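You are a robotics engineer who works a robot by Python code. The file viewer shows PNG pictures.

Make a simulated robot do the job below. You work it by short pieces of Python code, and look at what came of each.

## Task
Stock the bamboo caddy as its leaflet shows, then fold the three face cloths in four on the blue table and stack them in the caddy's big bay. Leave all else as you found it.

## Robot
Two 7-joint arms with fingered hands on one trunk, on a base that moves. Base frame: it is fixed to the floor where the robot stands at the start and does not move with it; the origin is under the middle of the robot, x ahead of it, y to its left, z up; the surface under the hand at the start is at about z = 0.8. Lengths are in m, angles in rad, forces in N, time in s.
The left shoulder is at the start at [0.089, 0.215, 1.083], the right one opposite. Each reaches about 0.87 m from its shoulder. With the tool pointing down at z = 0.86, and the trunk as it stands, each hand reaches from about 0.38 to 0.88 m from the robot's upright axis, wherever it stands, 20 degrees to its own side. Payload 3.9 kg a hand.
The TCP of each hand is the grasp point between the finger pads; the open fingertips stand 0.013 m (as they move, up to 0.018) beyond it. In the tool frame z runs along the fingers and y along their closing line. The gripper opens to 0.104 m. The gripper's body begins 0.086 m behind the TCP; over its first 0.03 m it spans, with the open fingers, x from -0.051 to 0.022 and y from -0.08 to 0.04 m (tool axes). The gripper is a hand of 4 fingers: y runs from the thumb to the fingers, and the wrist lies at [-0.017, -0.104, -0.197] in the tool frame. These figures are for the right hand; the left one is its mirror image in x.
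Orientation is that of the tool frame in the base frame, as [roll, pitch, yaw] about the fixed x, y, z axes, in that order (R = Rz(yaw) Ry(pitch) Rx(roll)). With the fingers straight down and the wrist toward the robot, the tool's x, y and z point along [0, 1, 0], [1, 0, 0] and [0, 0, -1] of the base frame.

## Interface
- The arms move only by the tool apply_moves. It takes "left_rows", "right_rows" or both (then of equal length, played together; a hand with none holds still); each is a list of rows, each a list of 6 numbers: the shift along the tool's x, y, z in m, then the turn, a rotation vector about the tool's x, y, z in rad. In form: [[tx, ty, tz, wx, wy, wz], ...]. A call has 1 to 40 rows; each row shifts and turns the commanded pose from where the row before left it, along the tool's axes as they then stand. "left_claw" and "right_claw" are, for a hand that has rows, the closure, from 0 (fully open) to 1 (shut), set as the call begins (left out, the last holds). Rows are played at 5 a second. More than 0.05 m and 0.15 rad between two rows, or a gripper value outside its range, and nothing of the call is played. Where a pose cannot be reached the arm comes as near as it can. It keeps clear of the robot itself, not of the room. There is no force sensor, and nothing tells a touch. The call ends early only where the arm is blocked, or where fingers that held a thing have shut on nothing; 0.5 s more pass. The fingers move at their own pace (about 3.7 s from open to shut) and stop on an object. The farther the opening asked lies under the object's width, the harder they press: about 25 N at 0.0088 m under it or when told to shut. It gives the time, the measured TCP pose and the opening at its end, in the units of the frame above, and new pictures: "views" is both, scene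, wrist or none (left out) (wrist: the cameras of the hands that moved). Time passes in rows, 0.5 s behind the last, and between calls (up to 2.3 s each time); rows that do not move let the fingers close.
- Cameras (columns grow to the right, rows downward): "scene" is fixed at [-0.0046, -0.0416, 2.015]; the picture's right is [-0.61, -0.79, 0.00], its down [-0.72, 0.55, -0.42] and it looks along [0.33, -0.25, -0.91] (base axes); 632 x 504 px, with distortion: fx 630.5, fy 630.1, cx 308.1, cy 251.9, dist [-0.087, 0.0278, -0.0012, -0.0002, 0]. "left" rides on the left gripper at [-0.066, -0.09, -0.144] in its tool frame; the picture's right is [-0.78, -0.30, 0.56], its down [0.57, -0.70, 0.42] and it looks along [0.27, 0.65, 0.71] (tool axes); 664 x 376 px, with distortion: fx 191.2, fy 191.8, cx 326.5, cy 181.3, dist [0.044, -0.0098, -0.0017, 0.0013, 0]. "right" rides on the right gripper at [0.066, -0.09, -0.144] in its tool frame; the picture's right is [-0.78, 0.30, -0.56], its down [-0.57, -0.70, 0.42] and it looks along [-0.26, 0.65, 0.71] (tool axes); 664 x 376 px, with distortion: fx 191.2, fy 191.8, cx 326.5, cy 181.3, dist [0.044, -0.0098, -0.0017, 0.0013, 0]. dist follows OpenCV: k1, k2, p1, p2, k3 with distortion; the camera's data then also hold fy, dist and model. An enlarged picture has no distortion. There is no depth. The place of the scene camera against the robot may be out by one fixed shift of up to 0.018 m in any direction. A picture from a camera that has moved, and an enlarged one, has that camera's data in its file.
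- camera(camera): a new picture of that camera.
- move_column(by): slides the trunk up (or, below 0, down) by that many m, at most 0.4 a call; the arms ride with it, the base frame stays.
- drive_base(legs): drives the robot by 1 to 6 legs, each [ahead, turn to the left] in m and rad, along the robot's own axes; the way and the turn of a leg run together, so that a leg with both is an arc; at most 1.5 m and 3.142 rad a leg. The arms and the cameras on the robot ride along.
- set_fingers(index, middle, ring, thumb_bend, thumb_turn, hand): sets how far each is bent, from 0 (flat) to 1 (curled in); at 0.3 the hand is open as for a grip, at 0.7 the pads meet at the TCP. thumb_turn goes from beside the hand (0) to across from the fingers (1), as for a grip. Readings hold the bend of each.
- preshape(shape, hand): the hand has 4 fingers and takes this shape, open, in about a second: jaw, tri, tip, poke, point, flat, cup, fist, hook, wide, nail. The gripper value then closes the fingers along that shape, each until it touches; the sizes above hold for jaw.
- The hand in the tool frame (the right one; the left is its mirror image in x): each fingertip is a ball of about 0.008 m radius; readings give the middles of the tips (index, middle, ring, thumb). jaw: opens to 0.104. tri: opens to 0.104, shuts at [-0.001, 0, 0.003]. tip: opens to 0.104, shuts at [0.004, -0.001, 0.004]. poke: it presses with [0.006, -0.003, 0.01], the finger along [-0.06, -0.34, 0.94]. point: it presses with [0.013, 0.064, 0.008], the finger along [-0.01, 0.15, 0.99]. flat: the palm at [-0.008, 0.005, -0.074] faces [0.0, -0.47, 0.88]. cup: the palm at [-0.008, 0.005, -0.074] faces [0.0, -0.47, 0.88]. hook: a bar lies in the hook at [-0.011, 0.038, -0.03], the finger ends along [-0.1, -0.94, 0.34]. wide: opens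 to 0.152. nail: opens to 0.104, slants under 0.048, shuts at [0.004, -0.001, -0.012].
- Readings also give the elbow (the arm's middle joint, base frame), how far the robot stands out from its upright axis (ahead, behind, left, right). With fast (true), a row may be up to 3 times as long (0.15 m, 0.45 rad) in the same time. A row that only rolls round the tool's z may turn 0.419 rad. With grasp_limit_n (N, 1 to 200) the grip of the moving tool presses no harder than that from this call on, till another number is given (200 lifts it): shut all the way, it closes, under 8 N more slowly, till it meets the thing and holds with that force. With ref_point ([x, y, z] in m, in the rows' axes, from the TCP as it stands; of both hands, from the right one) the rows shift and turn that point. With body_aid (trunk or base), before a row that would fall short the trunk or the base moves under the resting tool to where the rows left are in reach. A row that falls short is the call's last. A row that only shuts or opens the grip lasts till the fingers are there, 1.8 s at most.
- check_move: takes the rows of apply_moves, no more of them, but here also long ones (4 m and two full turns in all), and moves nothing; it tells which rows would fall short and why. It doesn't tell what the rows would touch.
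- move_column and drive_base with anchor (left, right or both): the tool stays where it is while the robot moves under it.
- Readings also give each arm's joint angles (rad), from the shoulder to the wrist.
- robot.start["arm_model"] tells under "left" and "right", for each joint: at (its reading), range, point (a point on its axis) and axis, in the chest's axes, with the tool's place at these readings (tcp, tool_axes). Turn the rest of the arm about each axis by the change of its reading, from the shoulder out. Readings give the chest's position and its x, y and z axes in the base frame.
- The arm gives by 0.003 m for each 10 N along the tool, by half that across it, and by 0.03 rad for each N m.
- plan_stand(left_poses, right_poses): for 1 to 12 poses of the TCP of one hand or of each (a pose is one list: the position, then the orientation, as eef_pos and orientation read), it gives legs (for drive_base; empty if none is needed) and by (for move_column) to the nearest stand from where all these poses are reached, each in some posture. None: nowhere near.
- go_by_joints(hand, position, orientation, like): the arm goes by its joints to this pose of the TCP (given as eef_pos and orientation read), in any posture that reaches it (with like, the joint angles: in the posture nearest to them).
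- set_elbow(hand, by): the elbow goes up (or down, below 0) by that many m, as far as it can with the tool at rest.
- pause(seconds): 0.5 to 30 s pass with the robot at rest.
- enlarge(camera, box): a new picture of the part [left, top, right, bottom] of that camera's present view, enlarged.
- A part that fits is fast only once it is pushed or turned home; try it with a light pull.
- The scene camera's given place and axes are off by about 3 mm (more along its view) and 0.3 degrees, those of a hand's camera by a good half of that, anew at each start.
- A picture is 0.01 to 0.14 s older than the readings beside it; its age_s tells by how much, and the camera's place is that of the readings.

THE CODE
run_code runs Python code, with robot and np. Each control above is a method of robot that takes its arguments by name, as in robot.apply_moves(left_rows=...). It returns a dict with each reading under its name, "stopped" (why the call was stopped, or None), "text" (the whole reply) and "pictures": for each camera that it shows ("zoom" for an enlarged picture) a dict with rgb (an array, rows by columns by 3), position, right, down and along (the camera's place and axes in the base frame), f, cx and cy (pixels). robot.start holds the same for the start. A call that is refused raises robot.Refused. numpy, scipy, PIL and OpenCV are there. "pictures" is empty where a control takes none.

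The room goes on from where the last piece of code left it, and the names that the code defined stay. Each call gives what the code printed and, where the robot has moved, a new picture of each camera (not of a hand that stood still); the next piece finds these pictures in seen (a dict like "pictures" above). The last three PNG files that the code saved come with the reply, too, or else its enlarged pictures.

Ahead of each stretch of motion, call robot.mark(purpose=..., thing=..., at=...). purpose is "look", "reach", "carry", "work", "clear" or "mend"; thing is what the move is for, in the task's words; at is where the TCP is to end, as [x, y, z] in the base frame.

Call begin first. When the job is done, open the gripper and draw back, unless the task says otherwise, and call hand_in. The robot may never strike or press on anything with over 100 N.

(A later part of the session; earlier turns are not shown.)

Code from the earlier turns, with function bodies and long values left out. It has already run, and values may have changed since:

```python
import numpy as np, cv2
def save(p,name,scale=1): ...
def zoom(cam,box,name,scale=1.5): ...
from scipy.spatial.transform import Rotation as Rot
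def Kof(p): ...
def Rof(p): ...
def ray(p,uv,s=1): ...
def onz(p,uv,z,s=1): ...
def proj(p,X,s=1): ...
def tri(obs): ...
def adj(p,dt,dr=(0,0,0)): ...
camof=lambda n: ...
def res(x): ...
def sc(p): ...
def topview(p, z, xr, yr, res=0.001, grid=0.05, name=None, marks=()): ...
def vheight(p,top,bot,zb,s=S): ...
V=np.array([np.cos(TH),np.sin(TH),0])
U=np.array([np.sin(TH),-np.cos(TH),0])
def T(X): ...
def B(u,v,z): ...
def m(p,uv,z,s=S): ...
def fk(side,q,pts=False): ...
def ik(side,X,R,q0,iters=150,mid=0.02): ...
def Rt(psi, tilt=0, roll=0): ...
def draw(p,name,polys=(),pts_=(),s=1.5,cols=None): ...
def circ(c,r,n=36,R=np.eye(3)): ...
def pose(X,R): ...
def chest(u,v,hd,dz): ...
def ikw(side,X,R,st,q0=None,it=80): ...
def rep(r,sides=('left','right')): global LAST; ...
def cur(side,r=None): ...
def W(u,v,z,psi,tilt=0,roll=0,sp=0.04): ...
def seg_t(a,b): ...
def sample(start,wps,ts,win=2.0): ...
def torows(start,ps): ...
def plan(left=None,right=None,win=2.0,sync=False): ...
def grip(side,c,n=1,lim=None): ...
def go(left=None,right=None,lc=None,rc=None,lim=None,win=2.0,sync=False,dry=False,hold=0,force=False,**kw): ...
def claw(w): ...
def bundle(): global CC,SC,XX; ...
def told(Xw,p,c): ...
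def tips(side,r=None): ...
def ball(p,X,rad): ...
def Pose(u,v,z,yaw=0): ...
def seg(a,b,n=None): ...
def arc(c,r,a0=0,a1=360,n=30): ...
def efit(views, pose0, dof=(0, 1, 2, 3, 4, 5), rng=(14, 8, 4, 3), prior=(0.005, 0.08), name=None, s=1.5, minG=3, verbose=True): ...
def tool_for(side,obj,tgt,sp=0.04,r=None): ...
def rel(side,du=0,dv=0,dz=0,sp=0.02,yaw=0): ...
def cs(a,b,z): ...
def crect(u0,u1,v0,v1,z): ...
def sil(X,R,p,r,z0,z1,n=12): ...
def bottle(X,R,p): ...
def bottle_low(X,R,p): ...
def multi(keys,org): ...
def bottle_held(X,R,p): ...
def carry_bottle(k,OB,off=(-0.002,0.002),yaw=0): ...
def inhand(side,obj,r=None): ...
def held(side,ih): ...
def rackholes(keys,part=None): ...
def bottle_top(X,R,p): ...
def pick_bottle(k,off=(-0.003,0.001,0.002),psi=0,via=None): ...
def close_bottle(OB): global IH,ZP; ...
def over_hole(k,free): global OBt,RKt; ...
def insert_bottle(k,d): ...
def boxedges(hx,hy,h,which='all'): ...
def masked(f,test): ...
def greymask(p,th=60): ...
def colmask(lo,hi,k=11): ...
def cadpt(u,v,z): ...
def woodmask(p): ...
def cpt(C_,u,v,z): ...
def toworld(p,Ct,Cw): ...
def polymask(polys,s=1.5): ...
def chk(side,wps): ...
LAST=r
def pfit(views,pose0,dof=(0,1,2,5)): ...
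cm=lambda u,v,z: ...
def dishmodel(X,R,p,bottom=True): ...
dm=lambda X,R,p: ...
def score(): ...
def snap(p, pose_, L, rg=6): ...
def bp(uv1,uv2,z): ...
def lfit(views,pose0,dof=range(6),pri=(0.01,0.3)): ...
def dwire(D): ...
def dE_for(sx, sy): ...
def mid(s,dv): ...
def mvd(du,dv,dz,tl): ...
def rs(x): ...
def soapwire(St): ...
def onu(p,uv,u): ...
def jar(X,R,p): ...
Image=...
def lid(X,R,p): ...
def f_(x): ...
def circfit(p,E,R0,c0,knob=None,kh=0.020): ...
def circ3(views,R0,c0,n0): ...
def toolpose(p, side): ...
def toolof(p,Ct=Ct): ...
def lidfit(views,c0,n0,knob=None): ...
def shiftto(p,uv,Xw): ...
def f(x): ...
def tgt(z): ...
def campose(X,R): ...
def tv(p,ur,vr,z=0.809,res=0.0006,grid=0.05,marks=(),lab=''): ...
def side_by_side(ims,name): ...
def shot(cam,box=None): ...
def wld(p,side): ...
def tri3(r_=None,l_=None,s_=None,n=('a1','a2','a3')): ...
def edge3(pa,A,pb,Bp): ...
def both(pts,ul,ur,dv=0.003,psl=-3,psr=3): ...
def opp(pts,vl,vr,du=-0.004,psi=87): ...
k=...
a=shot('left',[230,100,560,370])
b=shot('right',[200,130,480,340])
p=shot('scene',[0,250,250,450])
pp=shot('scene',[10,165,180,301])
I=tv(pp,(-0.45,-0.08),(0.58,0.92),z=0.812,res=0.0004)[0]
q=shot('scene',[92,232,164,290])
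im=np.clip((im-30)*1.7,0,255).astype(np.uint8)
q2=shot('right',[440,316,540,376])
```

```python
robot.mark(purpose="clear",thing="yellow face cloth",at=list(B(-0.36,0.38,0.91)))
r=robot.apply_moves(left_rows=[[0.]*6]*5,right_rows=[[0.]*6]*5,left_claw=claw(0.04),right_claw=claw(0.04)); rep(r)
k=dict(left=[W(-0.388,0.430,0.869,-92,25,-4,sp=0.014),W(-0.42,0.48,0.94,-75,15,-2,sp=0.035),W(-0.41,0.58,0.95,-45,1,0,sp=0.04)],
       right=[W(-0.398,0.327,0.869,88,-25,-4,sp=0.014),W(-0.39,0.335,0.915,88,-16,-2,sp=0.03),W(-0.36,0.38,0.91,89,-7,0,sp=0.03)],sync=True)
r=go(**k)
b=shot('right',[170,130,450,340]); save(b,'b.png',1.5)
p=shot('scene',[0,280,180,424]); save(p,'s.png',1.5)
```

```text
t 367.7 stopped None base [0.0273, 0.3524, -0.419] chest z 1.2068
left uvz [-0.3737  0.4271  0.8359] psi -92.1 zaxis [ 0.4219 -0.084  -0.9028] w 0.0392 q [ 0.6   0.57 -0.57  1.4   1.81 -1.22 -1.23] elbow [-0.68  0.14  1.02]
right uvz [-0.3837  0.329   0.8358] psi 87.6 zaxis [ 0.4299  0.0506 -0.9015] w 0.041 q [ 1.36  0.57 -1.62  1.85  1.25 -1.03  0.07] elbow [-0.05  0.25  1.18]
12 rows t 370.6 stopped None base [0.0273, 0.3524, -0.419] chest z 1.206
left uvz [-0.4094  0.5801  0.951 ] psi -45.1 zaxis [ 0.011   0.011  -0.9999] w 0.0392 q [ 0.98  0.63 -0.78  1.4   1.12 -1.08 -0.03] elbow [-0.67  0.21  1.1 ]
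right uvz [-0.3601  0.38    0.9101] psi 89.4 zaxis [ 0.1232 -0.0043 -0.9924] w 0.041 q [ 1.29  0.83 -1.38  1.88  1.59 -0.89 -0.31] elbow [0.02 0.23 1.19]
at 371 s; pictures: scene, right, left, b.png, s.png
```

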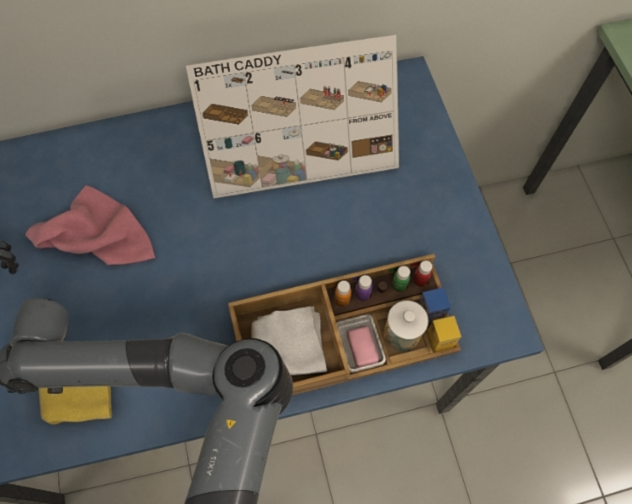

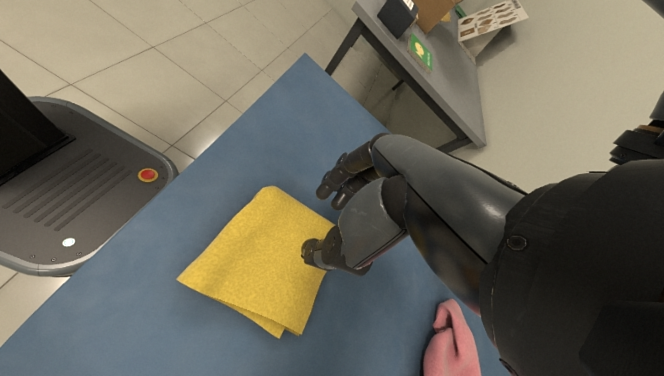

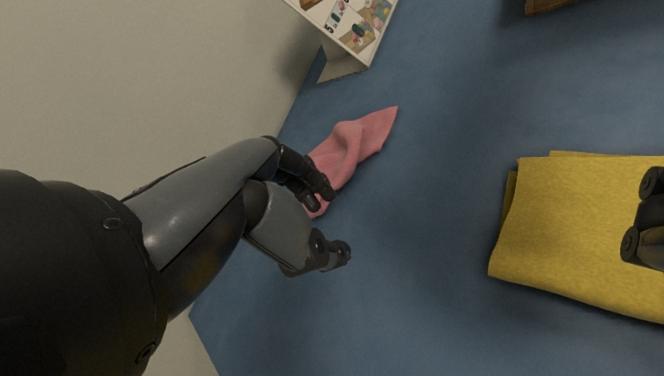

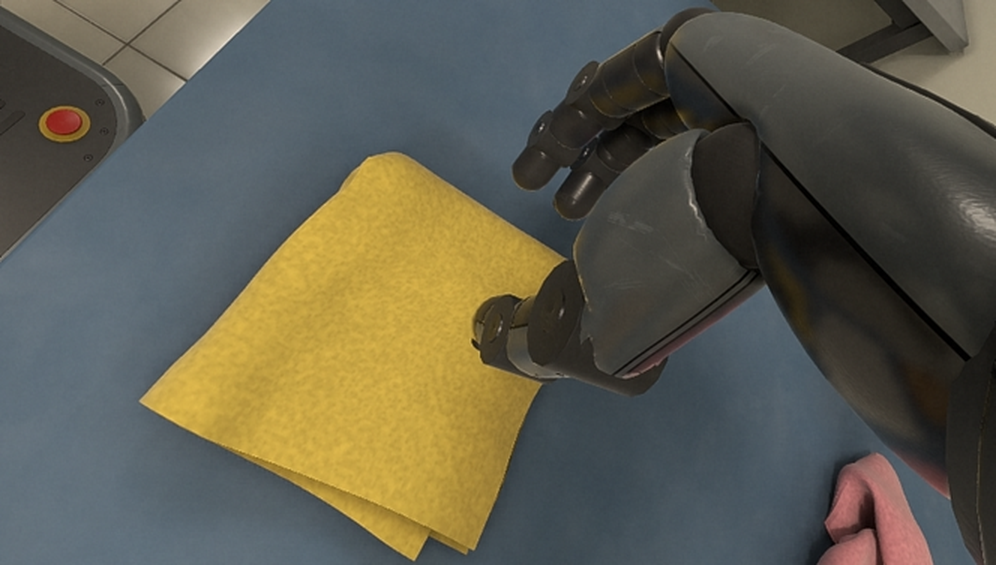

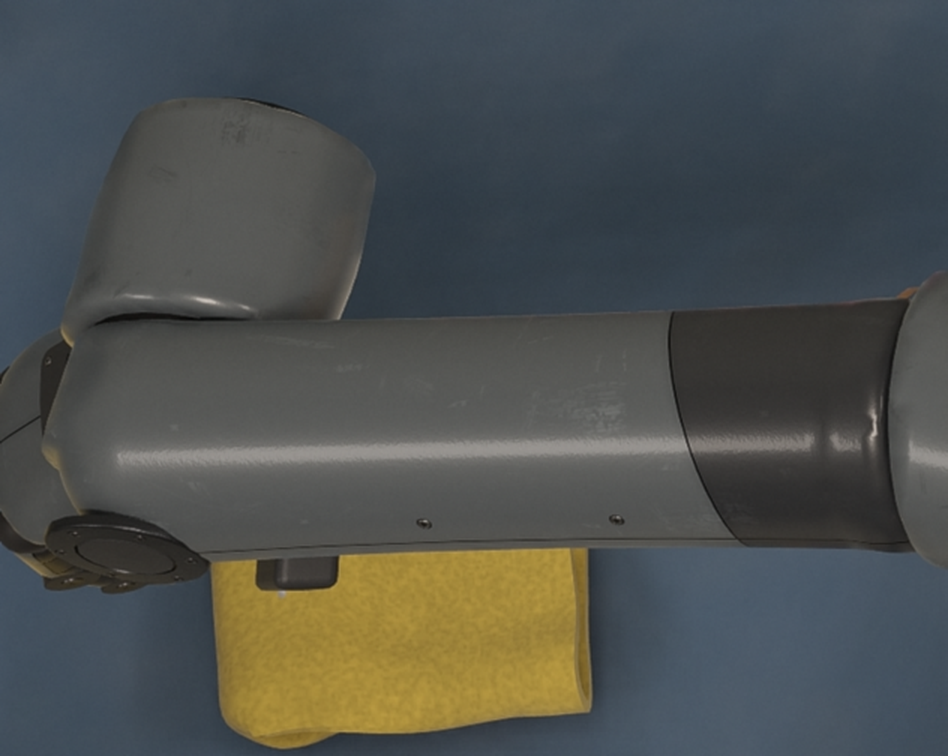

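```python
a=shot('left',[440,120,664,350])
ims=[tv(wld(b,'right'),(-0.43,-0.20),(0.27,0.50),z=0.822,res=0.0005,grid=0.02,lab='right')[0],tv(p,(-0.43,-0.20),(0.27,0.50),z=0.822,res=0.0005,grid=0.02,lab='scene')[0],tv(wld(a,'left'),(-0.43,-0.20),(0.27,0.50),z=0.822,res=0.0005,grid=0.02,lab='left')[0]]
side_by_side(ims,'c.png')
print([ (j['range']) for j in robot.start['arm_model']['right']['joints']] if 'joints' in robot.start['arm_model']['right'] else robot.start['arm_model']['right'])
```

```text
{'at': [-0.56723, 1.0259, 1.01177, 2.35201, 1.40831, -1.51739, 0.18919], 'range': [[-1.15192, 2.96706], [-0.40143, 2.56563], [-2.56563, 2.56563], [0.03491, 2.51327], [-2.86234, 2.86234], [-2.00713, 2.00713], [-3.00197, 3.00197]], 'point': [[0.0699, -0.1534, 0.0001], [0.0588, -0.2219, 0.0032], [0.024, -0.2931, -0.0321], [-0.035, -0.4756, -0.1033], [0.0611, -0.484, -0.0444], [0.2595, -0.501, 0.0892], [0.2926, -0.5006, 0.0452]], 'axis': [[0.0, -0.9553, 0.2957], [-0.8434, 0.1589, 0.5132], [-0.4018, -0.8207, -0.4062], [-0.5259, -0.1564, 0.8361], [0.8152, 0.1876, 0.5479], [0.1543, -0.9822, 0.1068], [0.6009, 0.0075, -0.7993]], 'slides': [False, False, False, False, False, False, False], 'tcp': [0.3637, -0.4825, -0.1074], 'tool_axes': [[-0.004, 1.0, 0.0063], [1.0, 0.0041, -0.0011], [-0.0012, 0.0063, -1.0]]}
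at 371 s; pictures: c.png
```

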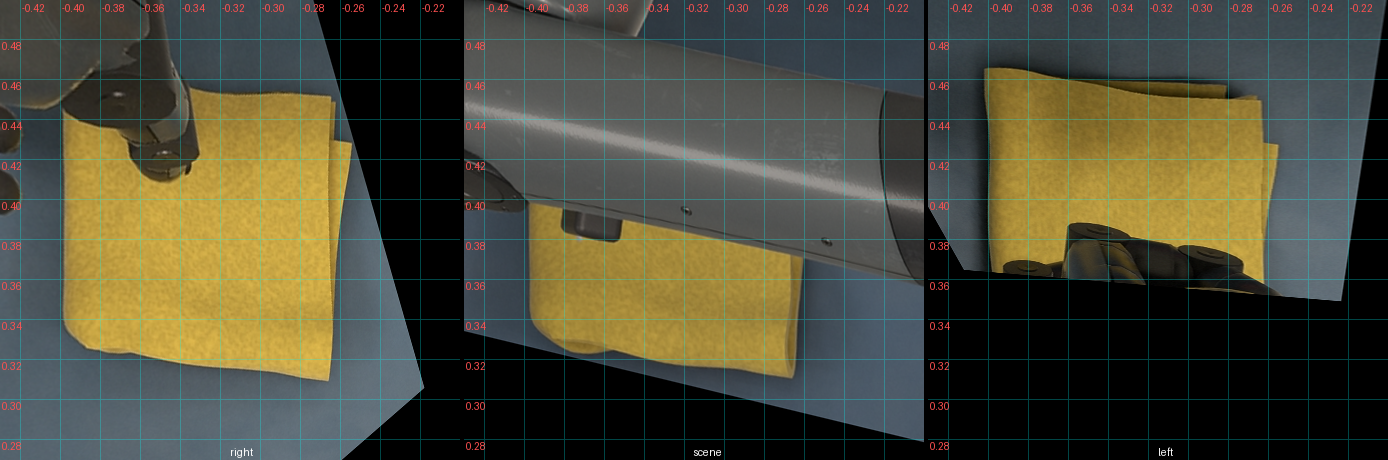

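```python
pk=[W(-0.376,0.384,0.86,87,-7,sp=0.03),W(-0.378,0.384,0.8185,87,-7,sp=0.012)]
cl=[W(-0.378,0.384,0.823,87,0)]
ca=[W(-0.355,0.383,0.89,87,0,sp=0.022),W(-0.30,0.385,0.965,70,0,sp=0.03),W(-0.16,0.39,1.01,-5,0),W(-0.03,0.372,1.015,-72,-8),W(0.035,0.367,1.0,-90,-15,sp=0.03)]
la=[W(0.035,0.367,0.955,-90,-18),W(0.062,0.367,0.925,-90,-15),W(0.088,0.367,0.90,-90,-8),W(0.112,0.367,0.863,-90,6)]
rows=plan(None,pk+cl+ca+la)['right']; print(len(rows))
# coarse rows for the check
st=cur('right'); 
pts=[(w[0],w[1]) for w in pk+cl+ca+la]
rr=torows(st,pts) if True else None
c=robot.check_move(right_rows=rr); print(c['text'])
q=LAST['right_joint angles']
for w in pk+cl+ca+la:
    q,e,Ps=ikw('right',w[0],w[1],(-0.333,-0.118,0,0),q); print(T(w[0]),np.round(q,2),np.round(e,4))
```

```text
41
every row is in reach
right fingertips at the last pose, as now bent (base frame): [[0.285, -0.28, 0.86], [0.267, -0.272, 0.86], [0.266, -0.227, 0.914], [0.3, -0.224, 0.855]]
[-0.376  0.384  0.86 ] [ 1.35  0.83 -1.18  1.92  1.65 -1.08 -0.2 ] 0.0
[-0.378   0.384   0.8185] [ 1.25  0.79 -1.19  1.9   1.54 -1.07 -0.21] 0.0
[-0.378  0.384  0.823] [ 1.14  0.82 -1.09  1.94  1.54 -1.01 -0.26] 0.0
[-0.355  0.383  0.89 ] [ 1.18  0.9  -0.96  1.99  1.67 -1.13 -0.26] 0.0
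[-0.3    0.385  0.965] [ 1.22  1.13 -0.84  2.12  1.69 -1.16  0.04] 0.0
[-0.16  0.39  1.01] [ 1.38  1.52 -0.98  2.4   1.32 -1.45  1.33] 0.0
[-0.03   0.372  1.015] [ 1.85  1.62 -1.5   2.22  1.6  -1.85  2.16] 0.0
[0.035 0.367 1.   ] [ 1.82  1.73 -1.55  2.12  1.68 -1.84  2.26] 0.0
[0.035 0.367 0.955] [ 1.67  1.76 -1.51  2.15  1.65 -1.72  2.27] 0.0
[0.062 0.367 0.925] [ 1.53  1.78 -1.46  2.16  1.54 -1.68  2.25] 0.0
[0.088 0.367 0.9  ] [ 1.41  1.76 -1.45  2.17  1.38 -1.68  2.27] 0.0
[0.112 0.367 0.863] [ 1.29  1.68 -1.5   2.19  1.1  -1.77  2.38] 0.0
at 371 s; pictures: scene
```

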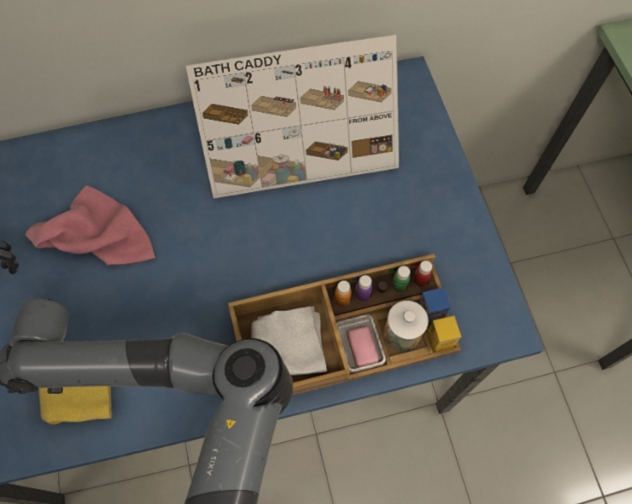

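```python
robot.mark(purpose="reach",thing="yellow face cloth",at=list(B(-0.378,0.384,0.8185)))
r=go(right=pk,rc=claw(0.06))
st=cur('right'); tg=cl[0]
from scipy.spatial.transform import Slerp
sl=Slerp([0,1],Rot.from_matrix([st[1],tg[1]]))
pts=[(st[0]+(tg[0]-st[0])*t,sl(t).as_matrix()) for t in np.linspace(0,1,9)[1:]]
rows=torows(st,pts)+[[0.]*6]*4
r=robot.apply_moves(right_rows=rows,right_claw=1.0); rep(r,('right',)); print(r['right_fingertips'])
robot.mark(purpose="carry",thing="yellow face cloth",at=list(B(0.112,0.367,0.863)))
r=go(right=ca); print(r['right_fingertips'])
b=shot('right',[170,130,480,370]); save(b,'b.png',1.5)
p=shot('scene',[190,250,370,420]); save(p,'s.png',1.5)
a=shot('left',[380,0,664,200]); save(a,'a.png',1.5)
```

```text
8 rows t 372.5 stopped None base [0.0273, 0.3524, -0.419] chest z 1.2064
right uvz [-0.3784  0.3847  0.8187] psi 86.9 zaxis [ 0.123  -0.0087 -0.9924] w 0.0588 q [ 1.19  0.67 -1.49  1.71  1.43 -0.76 -0.28] elbow [-0.01  0.23  1.14]
t 375.4 stopped None base [0.0273, 0.3524, -0.419] chest z 1.2062
right uvz [-0.378   0.3837  0.8239] psi 86.8 zaxis [-0.0013  0.0051 -1.    ] w 0.0028 q [ 1.14  0.74 -1.46  1.76  1.48 -0.65 -0.36] elbow [0.01 0.22 1.14]
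[[0.0077, 0.0042, 0.0048], [-0.0107, 0.0025, 0.0027], [-0.0297, -0.0073, -0.0569], [-0.0011, -0.0198, 0.003]]
30 rows t 382.0 stopped None base [0.0273, 0.3524, -0.419] chest z 1.2057
right uvz [0.0357 0.3674 0.9963] psi -90.0 zaxis [-0.2634 -0.     -0.9647] w 0.0 q [ 1.1   1.67 -1.19  2.19  1.4  -1.61  2.38] elbow [0.16 0.05 1.27]
[[0.006, -0.0052, 0.0013], [-0.0111, 0.0043, 0.0062], [-0.0297, -0.0048, -0.0639], [-0.0157, -0.0173, 0.0008]]
at 382 s; pictures: scene, right, b.png, s.png, a.png
```

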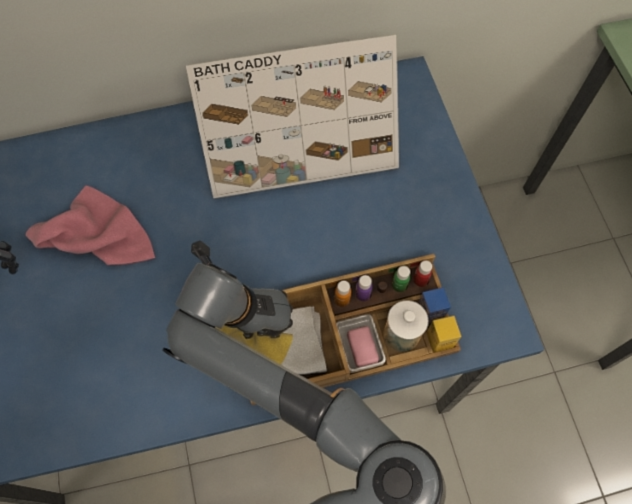

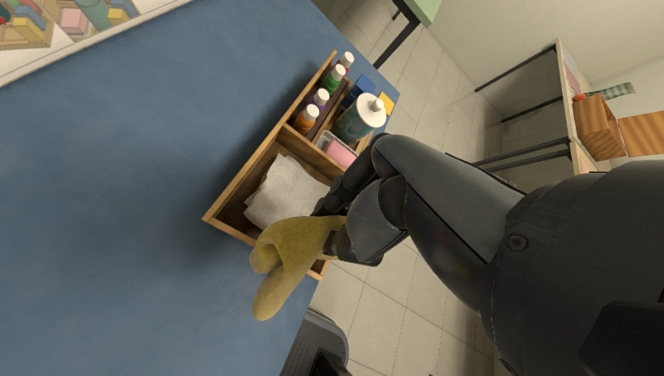

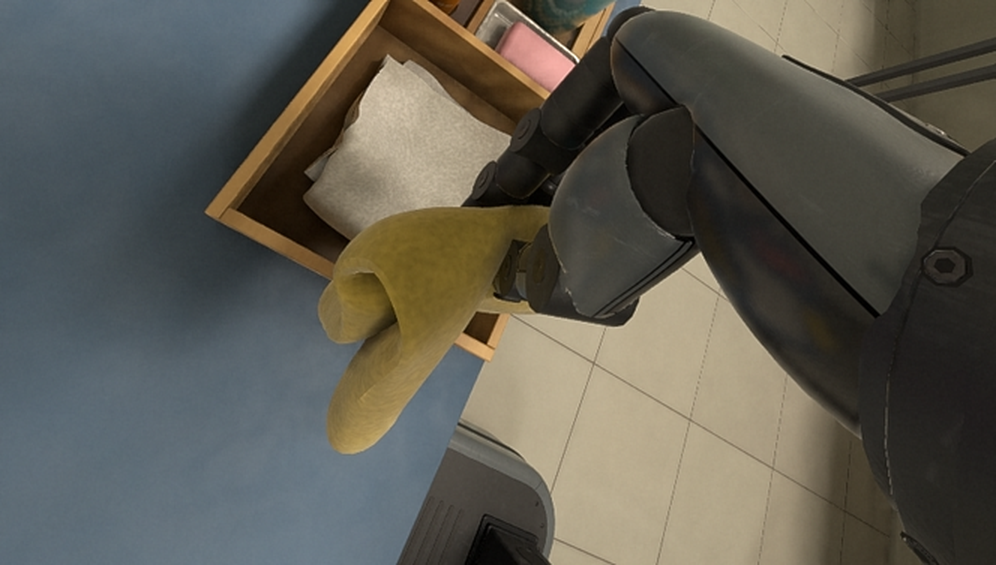

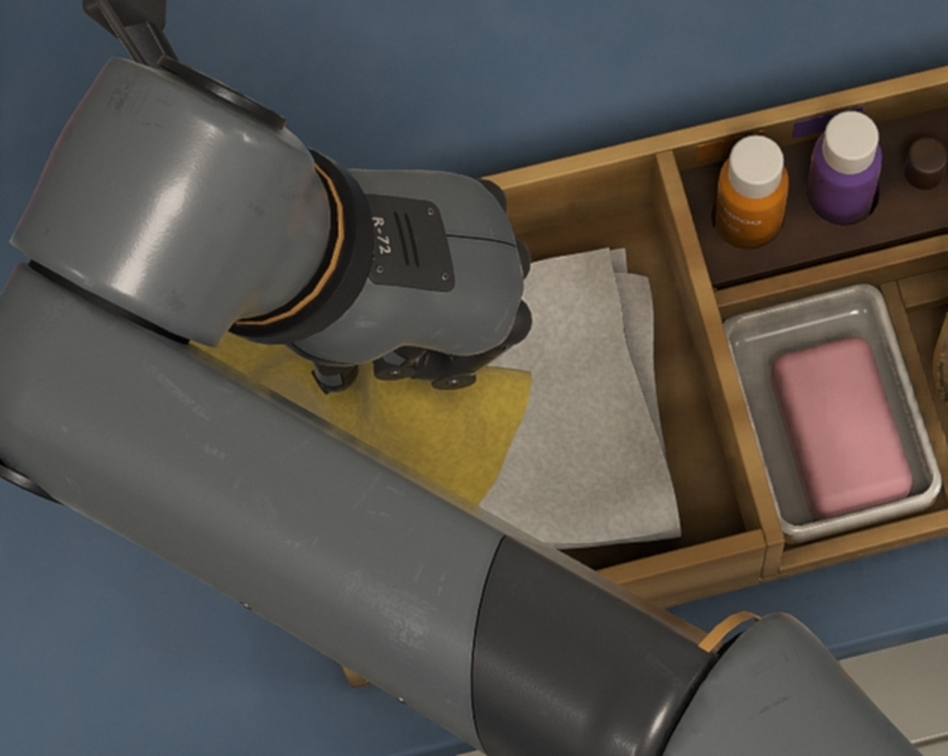

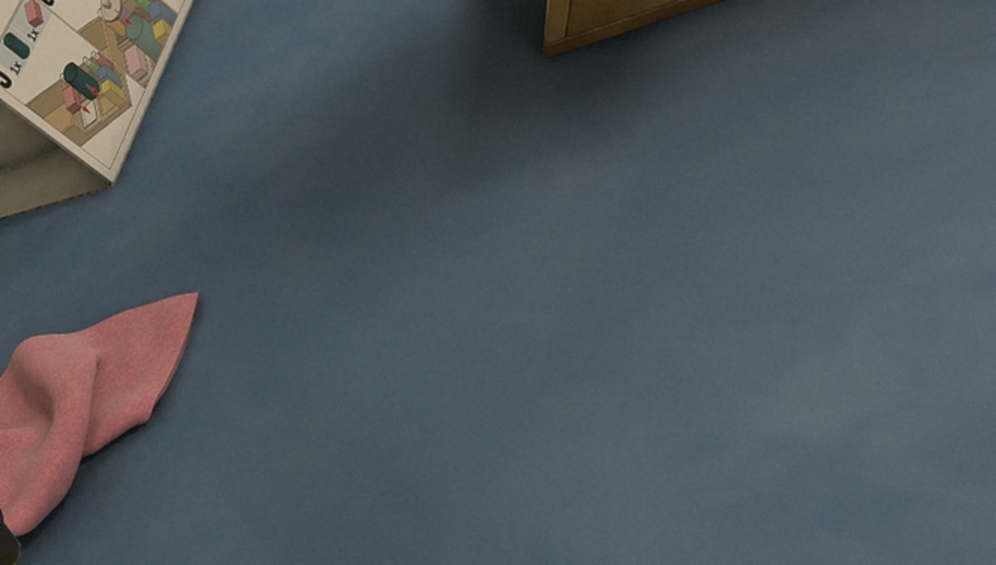

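```python
b=shot('right',[230,190,380,330]); save(b,'b.png',1.5)
p=shot('scene',[205,300,325,410]); save(p,'s.png',1.5)
print(T(np.array(b['position'])),T(np.array(p['position'])))
print(tips('right'))
```

```text
[-0.0124  0.4333  1.1596] [0.0511 0.0283 2.0039]
[[ 0.3291 -0.179   0.9964]
 [ 0.3102 -0.1793  0.9892]
 [ 0.2893 -0.1806  1.0592]
 [ 0.3139 -0.1597  1.0001]]
at 382 s; pictures: b.png, s.png
```

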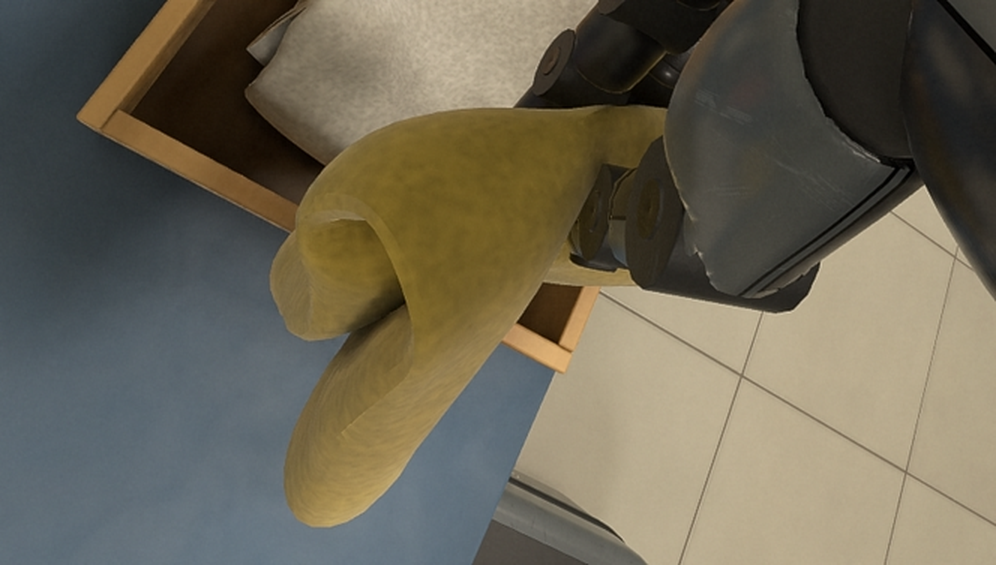

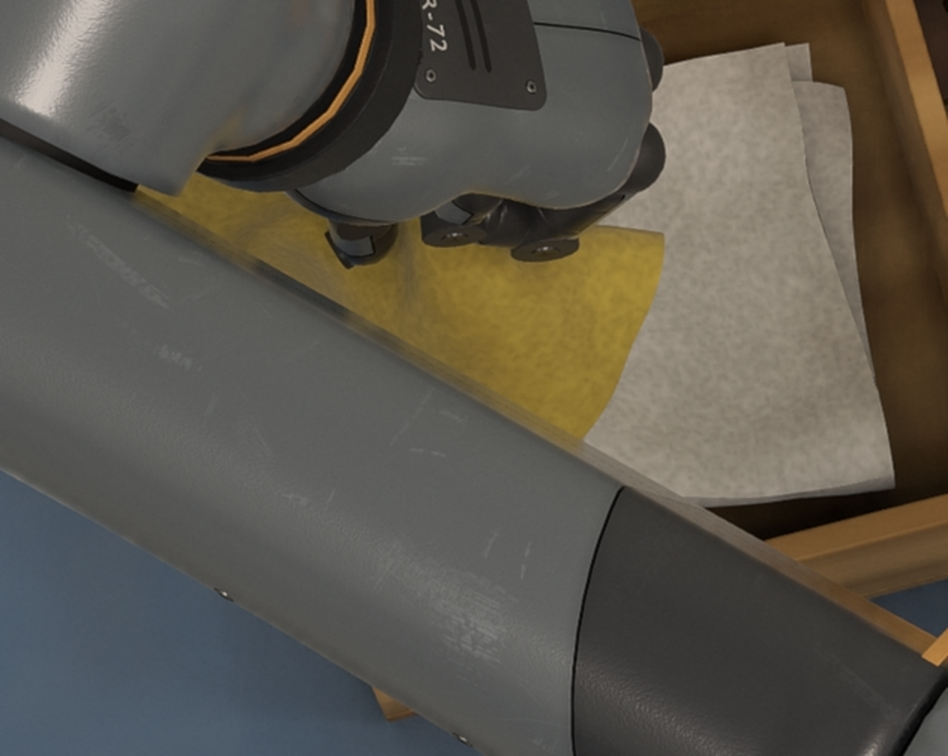

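```python
bw=wld(b,'right')
for z in (0.88,0.90,0.93,0.96,0.99,1.01):
    print(z,'scene',m(p,(665,233),z,1.5),m(p,(585,440),z,1.5),m(p,(140,190),z,1.5),'| hand',m(bw,(345,205),z,1.5),m(bw,(315,520),z,1.5),m(bw,(290,320),z,1.5),m(bw,(660,108),z,1.5),m(bw,(630,285),z,1.5))
print([T(x) for x in tips('right')])
a=robot.camera(camera='left')['pictures']['left']; print(T(np.array(a['position'])), proj(a,np.array([B(0.03,0.37,0.95),B(0.0,0.37,0.89),B(0,0.43,0.89)])))
```

```text
0.88 scene [0.0981 0.3738 0.88  ] [0.0645 0.3229 0.88  ] [-0.0389  0.4196  0.88  ] | hand [0.0099 0.3856 0.88  ] [-0.0711  0.343   0.88  ] [-0.0271  0.3815  0.88  ] [0.1027 0.2935 0.88  ] [0.0356 0.2742 0.88  ]
0.9 scene [0.0973 0.3676 0.9   ] [0.0643 0.3177 0.9   ] [-0.0373  0.4126  0.9   ] | hand [0.0087 0.3895 0.9   ] [-0.0666  0.3498  0.9   ] [-0.0257  0.3856  0.9   ] [0.0949 0.3039 0.9   ] [0.0326 0.2859 0.9   ]
0.93 scene [0.096  0.3584 0.93  ] [0.0639 0.3098 0.93  ] [-0.0349  0.4022  0.93  ] | hand [0.0069 0.3952 0.93  ] [-0.0598  0.3601  0.93  ] [-0.0236  0.3918  0.93  ] [0.0831 0.3194 0.93  ] [0.028  0.3035 0.93  ]
0.96 scene [0.0948 0.3492 0.96  ] [0.0636 0.3019 0.96  ] [-0.0325  0.3917  0.96  ] | hand [0.005  0.4009 0.96  ] [-0.053   0.3704  0.96  ] [-0.0215  0.3979  0.96  ] [0.0714 0.3349 0.96  ] [0.0234 0.3211 0.96  ]
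0.99 scene [0.0935 0.3399 0.99  ] [0.0632 0.2941 0.99  ] [-0.0301  0.3813  0.99  ] | hand [0.0032 0.4066 0.99  ] [-0.0462  0.3806  0.99  ] [-0.0194  0.4041  0.99  ] [0.0597 0.3505 0.99  ] [0.0188 0.3387 0.99  ]
1.01 scene [0.0927 0.3338 1.01  ] [0.063  0.2888 1.01  ] [-0.0285  0.3743  1.01  ] | hand [0.0019 0.4104 1.01  ] [-0.0417  0.3875  1.01  ] [-0.018   0.4082  1.01  ] [0.0519 0.3608 1.01  ] [0.0158 0.3504 1.01  ]
[array([0.0304, 0.3734, 0.9964]), array([0.0382, 0.3563, 0.9892]), array([0.0479, 0.3377, 1.0592]), array([0.0188, 0.3517, 1.0001])]
[-0.4274  0.4671  1.0933] [[ 604.7896 -124.1635]
 [ 644.8197  -92.9409]
 [ 570.2674  -65.434 ]]
at 382 s; pictures: none, as the robot has not moved
```

```python
def campose(side,X,R,pic):
    X0,R0=cur(side); q=dict(pic)
    D=R@R0.T
    q['position']=X+D@(np.array(pic['position'])-X0)
    for k in ('right','down','along'): q[k]=D@np.array(pic[k])
    return q
P=np.array([B(0.03,0.37,1.0),B(0.1,0.37,0.88),B(-0.066,0.35,0.89),B(0.02,0.28,0.89),B(0,0.43,0.89)])
for ps,tl,ro in ((-70,1,0),(-85,1,0),(-75,15,0),(-70,25,0),(-60,20,20),(-60,20,-20),(-45,1,-30),(-45,1,30)):
    q=campose('left',B(-0.41,0.58,0.95),Rt(ps,tl,ro),a); print(ps,tl,ro,T(q['position']),np.round(proj(q,P)).tolist())
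```

```text
-70 1 0 [-0.4738  0.4851  1.0929] [[432.0, -125.0], [433.0, -34.0], [479.0, -22.0], [511.0, -77.0], [411.0, 3.0]]
-85 1 0 [-0.4962  0.5048  1.0929] [[352.0, -54.0], [366.0, 11.0], [404.0, 14.0], [417.0, -24.0], [356.0, 38.0]]
-75 15 0 [-0.5126  0.4828  1.0663] [[415.0, -27.0], [425.0, 33.0], [463.0, 33.0], [486.0, -4.0], [408.0, 57.0]]
-70 25 0 [-0.5209  0.4679  1.043 ] [[449.0, -8.0], [461.0, 49.0], [501.0, 45.0], [530.0, 8.0], [440.0, 72.0]]
-60 20 20 [-0.4602  0.4208  1.0252] [[491.0, -221.0], [548.0, -146.0], [604.0, -151.0], [406.0, 79.0], [505.0, -76.0]]
-60 20 -20 [-0.5233  0.4986  1.0685] [[479.0, 36.0], [468.0, 91.0], [504.0, 103.0], [534.0, 80.0], [446.0, 106.0]]
-45 1 -30 [-0.4854  0.5243  1.1073] [[578.0, 25.0], [522.0, 86.0], [550.0, 124.0], [596.0, 104.0], [491.0, 100.0]]
-45 1 30 [-0.3823  0.423   1.0399] [[-10000.0, -10000.0], [-48595.0, 112736.0], [-762955.0, 1209632.0], [-10000.0, -10000.0], [16.0, 910.0]]
at 382 s; pictures: none, as the robot has not moved
```

```python
robot.mark(purpose="look",thing="yellow face cloth hanging over the bay",at=list(B(-0.41,0.58,0.95)))
r=go(left=[W(-0.41,0.58,0.95,-55,12,-28)])
a=robot.camera(camera='left')['pictures']['left']; uv=proj(a,P); print(np.round(uv))
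c0=uv.mean(0); box=[int(c0[0]-100),max(0,int(c0[1]-85)),int(min(664,c0[0]+100)),int(max(0,c0[1]-85)+160)]
a=shot('left',box); save(a,'a.png',1.5)
```

```text
7 rows t 384.1 stopped None base [0.0273, 0.3524, -0.419] chest z 1.2057
left uvz [-0.4101  0.5802  0.949 ] psi -54.7 zaxis [ 0.4215 -0.2809 -0.8622] w 0.0392 q [ 1.12  0.44 -0.5   0.7   1.72 -1.31 -0.68] elbow [-0.61  0.24  1.13]
[[501.  43.]
 [474.  97.]
 [507. 119.]
 [539. 100.]
 [452. 110.]]
at 384 s; pictures: scene, left, a.png
```

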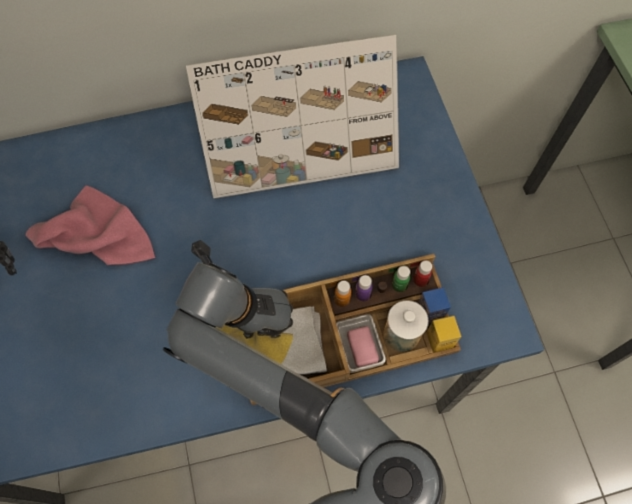

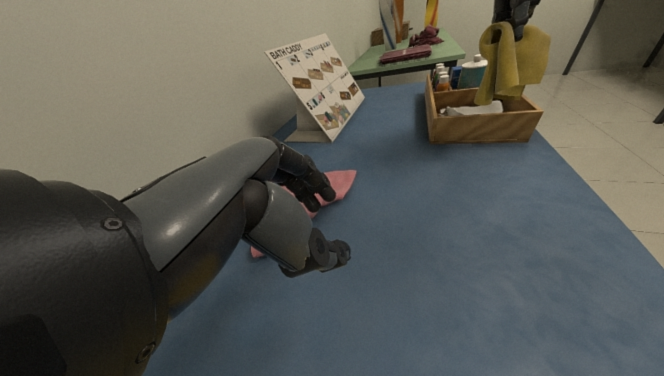

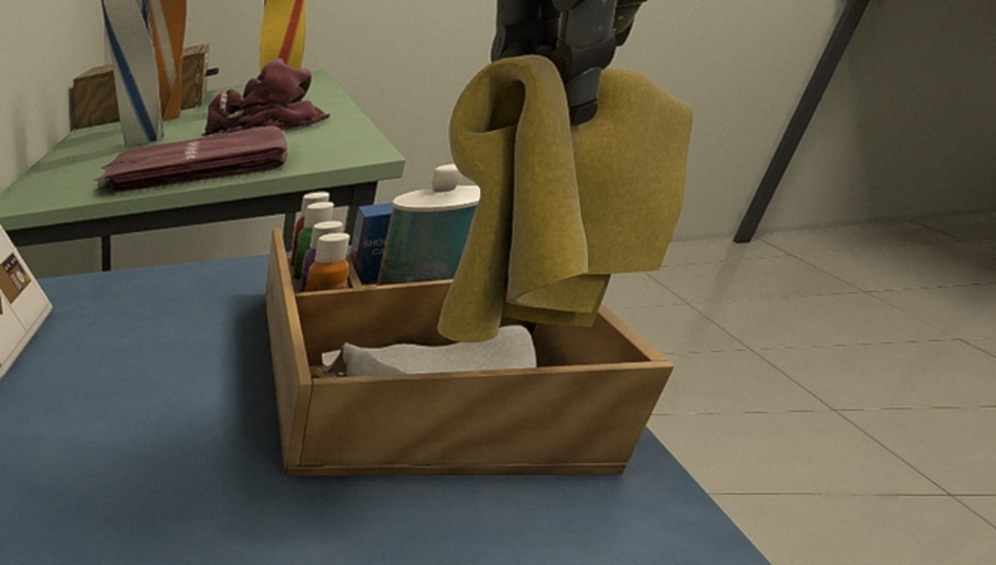

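```python
aw=wld(a,'left')
for nm,o in (('bottom tube end',[(aw,(468,335),1.5),(bw,(295,315),1.5)]),('top tube end',[(aw,(548,297),1.5),(bw,(320,505),1.5)]),('crease far',[(aw,(515,62),1.5),(bw,(345,208),1.5)]),('bottom near corner',[(aw,(592,325),1.5),(p,(665,233),1.5)]),('alt',[(aw,(692,105),1.5),(p,(665,233),1.5)]),('alt2',[(aw,(662,268),1.5),(p,(665,233),1.5)]),('alt3',[(aw,(692,105),1.5),(p,(585,440),1.5)])):
    X,e=tri(o); print(nm,T(X),e)
def onu(pic,uv,u):
    o,v=ray(pic,uv,1.5); t=(u-o@U)/(v@U); return T(o+t*v)
for u in (-0.02,0.0,0.02,0.04,0.06,0.08): print(u,onu(aw,(662,268),u),onu(aw,(692,105),u),onu(aw,(592,325),u))
a2=shot('left',[465,10,570,120]); save(a2,'a.png',1.8)
```

```text
bottom tube end [-0.024   0.3839  0.9084] [0.0029, 0.0029]
top tube end [-0.0555  0.3616  0.9369] [0.0015, 0.0015]
crease far [-0.0026  0.4017  1.0336] [0.013, 0.013]
bottom near corner [0.0785 0.3297 0.8919] [0.0429, 0.0429]
alt [0.0813 0.3084 1.0021] [0.0289, 0.0289]
alt2 [0.074  0.3142 0.9274] [0.0481, 0.0481]
alt3 [0.0619 0.2896 0.9961] [0.0031, 0.0031]
-0.02 [-0.02    0.3043  0.9361] [-0.02    0.319   1.0083] [-0.02    0.324   0.9087]
0.0 [-0.      0.2957  0.93  ] [0.     0.311  1.0051] [0.     0.3162 0.9015]
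0.02 [0.02   0.2872 0.9238] [0.02   0.303  1.0019] [0.02   0.3084 0.8942]
0.04 [0.04   0.2786 0.9177] [0.04   0.2951 0.9987] [0.04   0.3007 0.887 ]
0.06 [0.06   0.27   0.9116] [0.06   0.2871 0.9954] [0.06   0.2929 0.8798]
0.08 [0.08   0.2615 0.9055] [0.08   0.2792 0.9922] [0.08   0.2852 0.8725]
at 384 s; pictures: a.png
```

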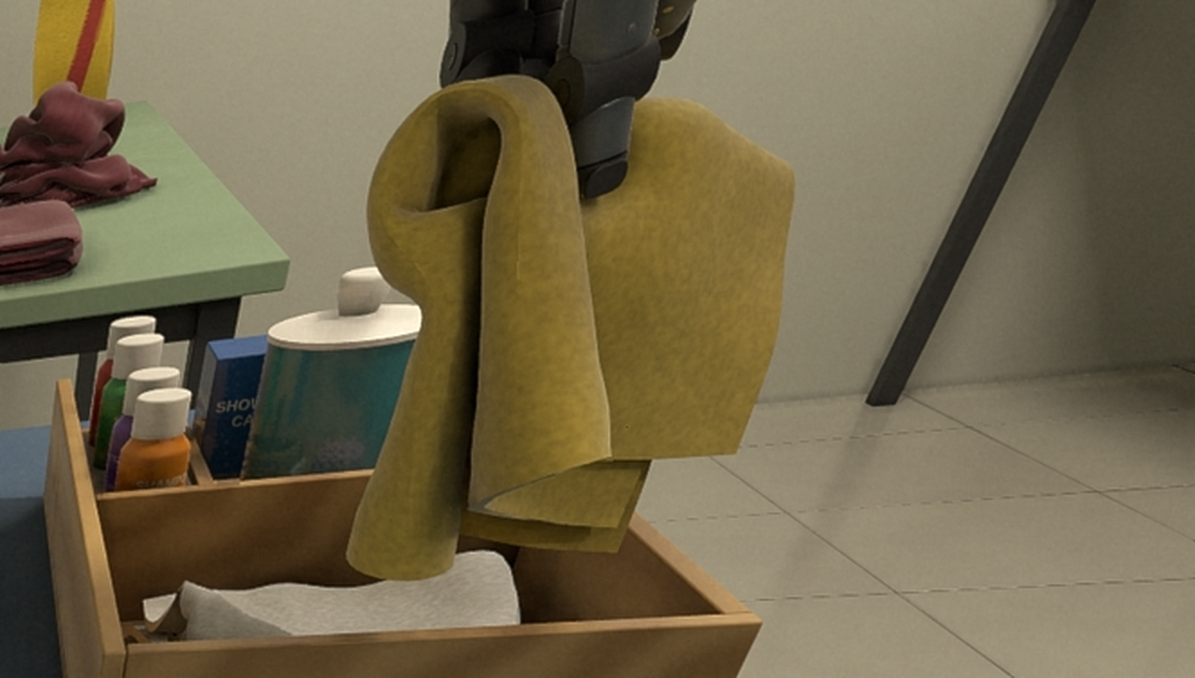

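```python
def WV(u,v,z,psi,tilt,th,sp=0.03):
    return (B(u,v,z),Rot.from_rotvec(V*np.radians(th)).as_matrix()@Rt(psi,tilt,0),sp)
p1=[WV(-0.07,0.389,1.0,-119,-15,15)]
p2=[WV(-0.07,0.389,0.945,-119,-15,15,0.02),WV(0.0,0.389,0.925,-119,-15,10,0.02),WV(0.06,0.389,0.905,-119,-15,0,0.018),WV(0.11,0.389,0.893,-119,-15,-10,0.015)]
p3=[WV(0.13,0.389,0.866,-119,-15,-20,0.012)]
st=cur('right')
print(robot.check_move(right_rows=torows(st,[(w[0],w[1]) for w in p1+p2+p3]))['text'])
q=LAST['right_joint angles']
for w in p1+p2+p3:
    q,e,Ps=ikw('right',w[0],w[1],(-0.333,-0.118,0,0),q); print(T(w[0]),np.round(q,2),np.round(e,4),T(w[1][:,2]))
```

```text
every row is in reach
right fingertips at the last pose, as now bent (base frame): [[0.31, -0.278, 0.866], [0.293, -0.271, 0.859], [0.283, -0.24, 0.924], [0.306, -0.254, 0.862]]
[-0.07   0.389  1.   ] [ 1.99  1.49 -1.67  1.93  2.11 -1.76  2.84] 0.0 [-0.4687  0.1255 -0.8744]
[-0.07   0.389  0.945] [ 1.94  1.49 -1.75  1.99  2.05 -1.63  2.84] 0.0 [-0.4687  0.1255 -0.8744]
[-0.     0.389  0.925] [ 1.82  1.58 -1.71  1.98  1.89 -1.68  2.75] 0.0 [-0.3907  0.1255 -0.9119]
[0.06  0.389 0.905] [ 1.7   1.61 -1.69  1.98  1.69 -1.73  2.72] 0.0 [-0.2264  0.1255 -0.9659]
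[0.11  0.389 0.893] [ 1.6   1.62 -1.67  1.97  1.49 -1.78  2.72] 0.0 [-0.0552  0.1255 -0.9906]
[0.13  0.389 0.866] [ 1.47  1.57 -1.66  1.99  1.31 -1.81  2.8 ] 0.0 [ 0.1176  0.1255 -0.9851]
at 384 s; pictures: scene
```

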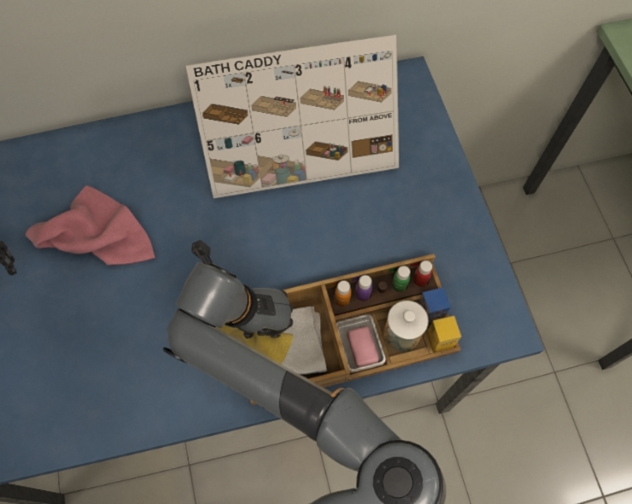

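```python
robot.mark(purpose="mend",thing="yellow face cloth (twisted in the pinch)",at=list(p2[0][0]))
r=go(right=[WV(-0.055,0.389,1.0,-117,-15,13,0.025),WV(-0.07,0.389,0.948,-119,-15,15,0.02)]); print(r['right_fingertips'])
def looks():
    global a,b,p
    X=T(cur('right')[0])
    a0=robot.camera(camera='left')['pictures']['left']; c=proj(a0,np.array([B(X[0],X[1]-0.01,min(X[2]-0.04,0.9))]))[0]
    a=shot('left',[int(c[0]-85),max(0,int(c[1]-70)),int(min(664,c[0]+85)),int(max(0,c[1]-70)+140)]); save(a,'a.png',1.5)
    b=shot('right',[180,150,440,376]); save(b,'b.png',1.5)
    p=shot('scene',[170,260,370,420]); save(p,'s.png',1.5)
looks()
```

```text
9 rows t 386.4 stopped None base [0.0273, 0.3524, -0.419] chest z 1.2057
right uvz [-0.0701  0.3884  0.9478] psi -122.0 zaxis [-0.4658  0.1226 -0.8763] w 0.0 q [ 1.09  1.39 -1.15  2.03  1.65 -1.6   2.93] elbow [0.14 0.11 1.23]
[[0.0064, -0.0058, 0.0011], [-0.0111, 0.0043, 0.0062], [-0.0297, -0.0048, -0.0639], [-0.017, -0.0171, 0.001]]
at 387 s; pictures: scene, right, a.png, b.png, s.png
```

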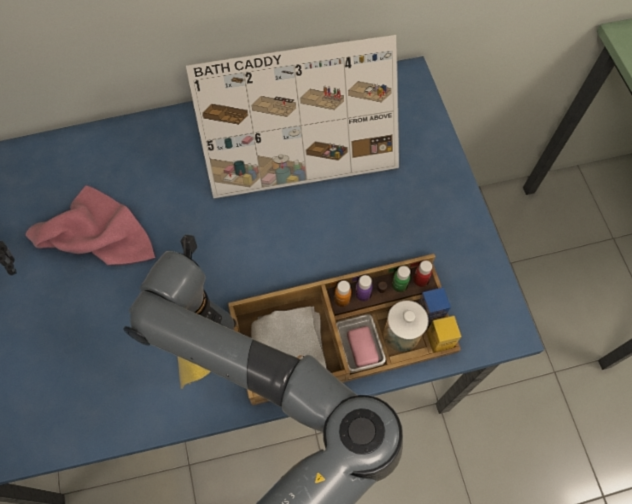

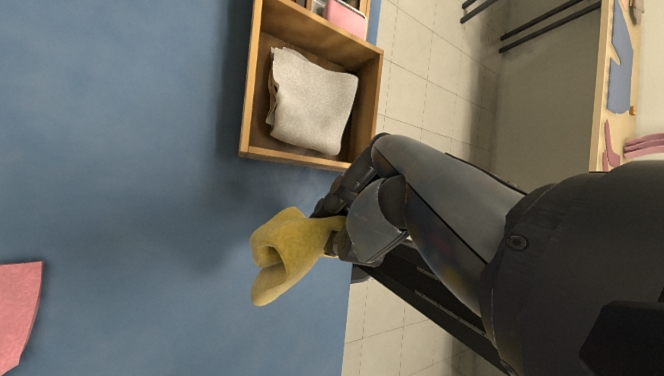

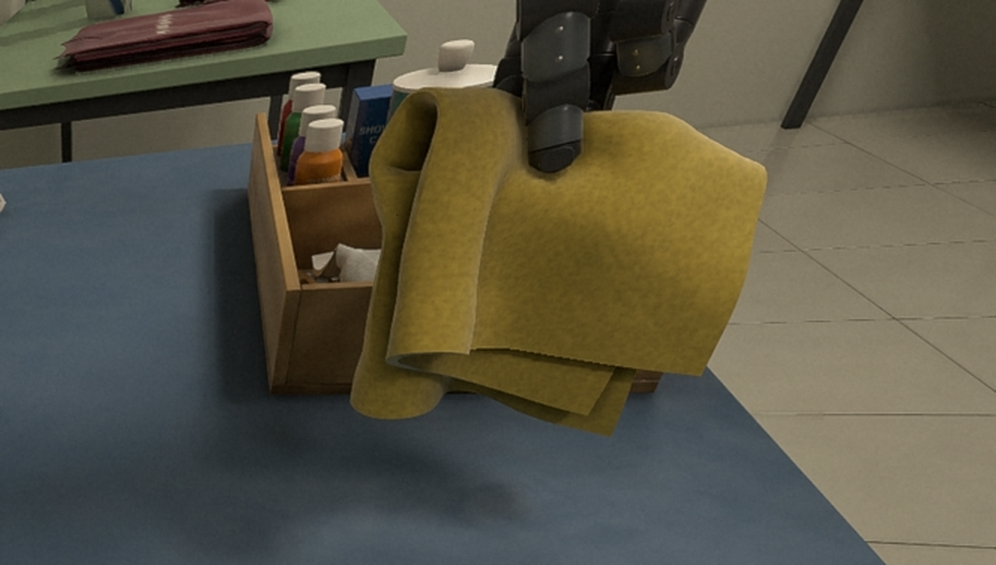

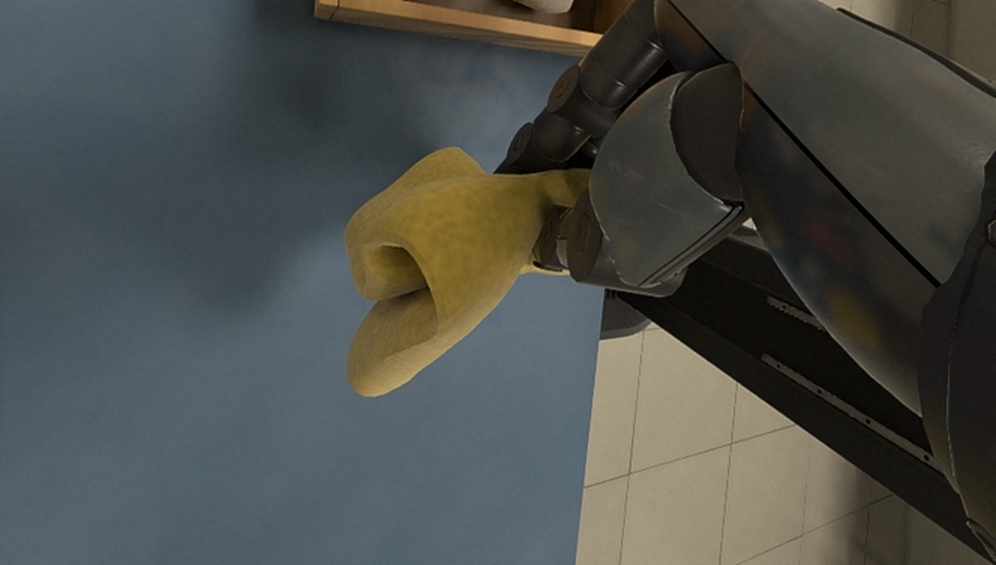

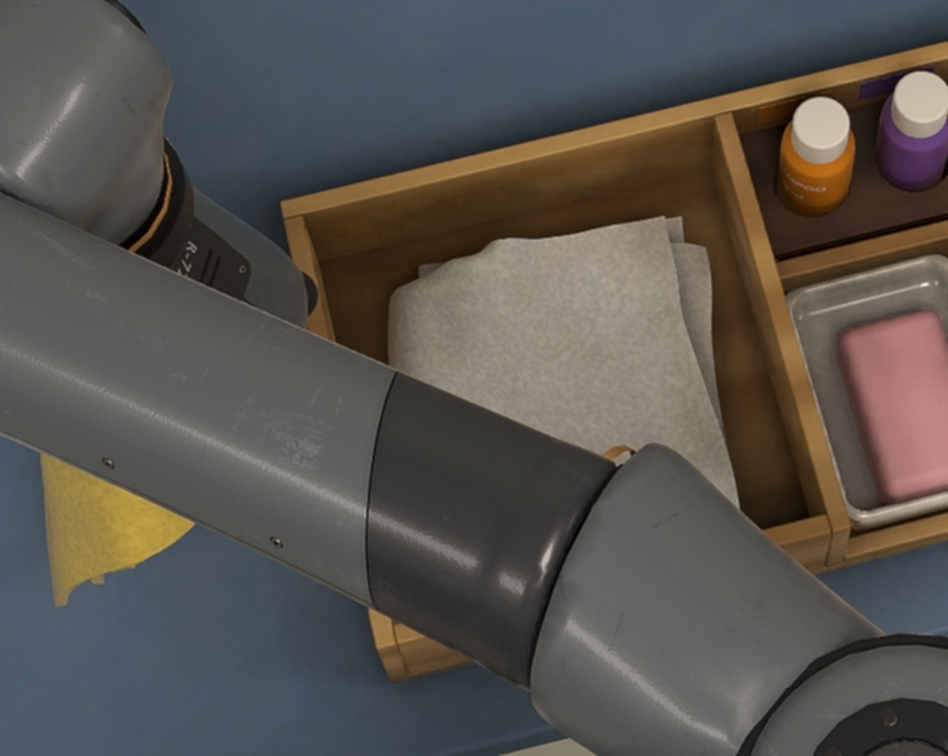

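```python
aw=wld(a,'left'); bw=wld(b,'right')
for nm,o in (('top near corner',[(aw,(702,375),1.5),(p,(60,603),1.5)]),('crease near',[(aw,(765,170),1.5),(p,(135,567),1.5)]),('inner corner',[(aw,(612,435),1.5),(p,(98,583),1.5)]),('top tube end',[(aw,(425,358),1.5),(bw,(372,385),1.5)]),('bottom tube end',[(aw,(392,410),1.5),(bw,(375,280),1.5)]),('bottom tube end2',[(aw,(392,410),1.5),(bw,(450,160),1.5)])):
    X,e=tri(o); print(nm,T(X),e)
for u in (-0.12,-0.10,-0.08,-0.06): print(u,onu(aw,(372,170),u),onu(aw,(765,175),u),onu(aw,(352,400),u))
print([T(x) for x in tips('right')])
```

```text
top near corner [-0.1202  0.3191  0.8807] [0.003, 0.003]
crease near [-0.0807  0.3096  0.9484] [0.0011, 0.0011]
inner corner [-0.1094  0.3334  0.8447] [0.0023, 0.0023]
top tube end [-0.1584  0.4285  0.9074] [0.0046, 0.0046]
bottom tube end [-0.1312  0.4268  0.8681] [0.0027, 0.0027]
bottom tube end2 [-0.0755  0.4013  0.8394] [0.0099, 0.0099]
-0.12 [-0.12   0.45   0.973] [-0.12    0.3265  0.9589] [-0.12    0.4389  0.8675]
-0.1 [-0.1     0.4466  0.9672] [-0.1     0.3169  0.9524] [-0.1     0.4349  0.8563]
-0.08 [-0.08    0.4433  0.9614] [-0.08    0.3073  0.9458] [-0.08    0.431   0.8451]
-0.06 [-0.06    0.4399  0.9555] [-0.06    0.2977  0.9393] [-0.06    0.4271  0.834 ]
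[array([-0.0719,  0.3969,  0.9487]), array([-0.0749,  0.3775,  0.9418]), array([-0.0578,  0.3569,  1.0098]), array([-0.0913,  0.3817,  0.957 ])]
at 387 s; pictures: none, as the robot has not moved
```

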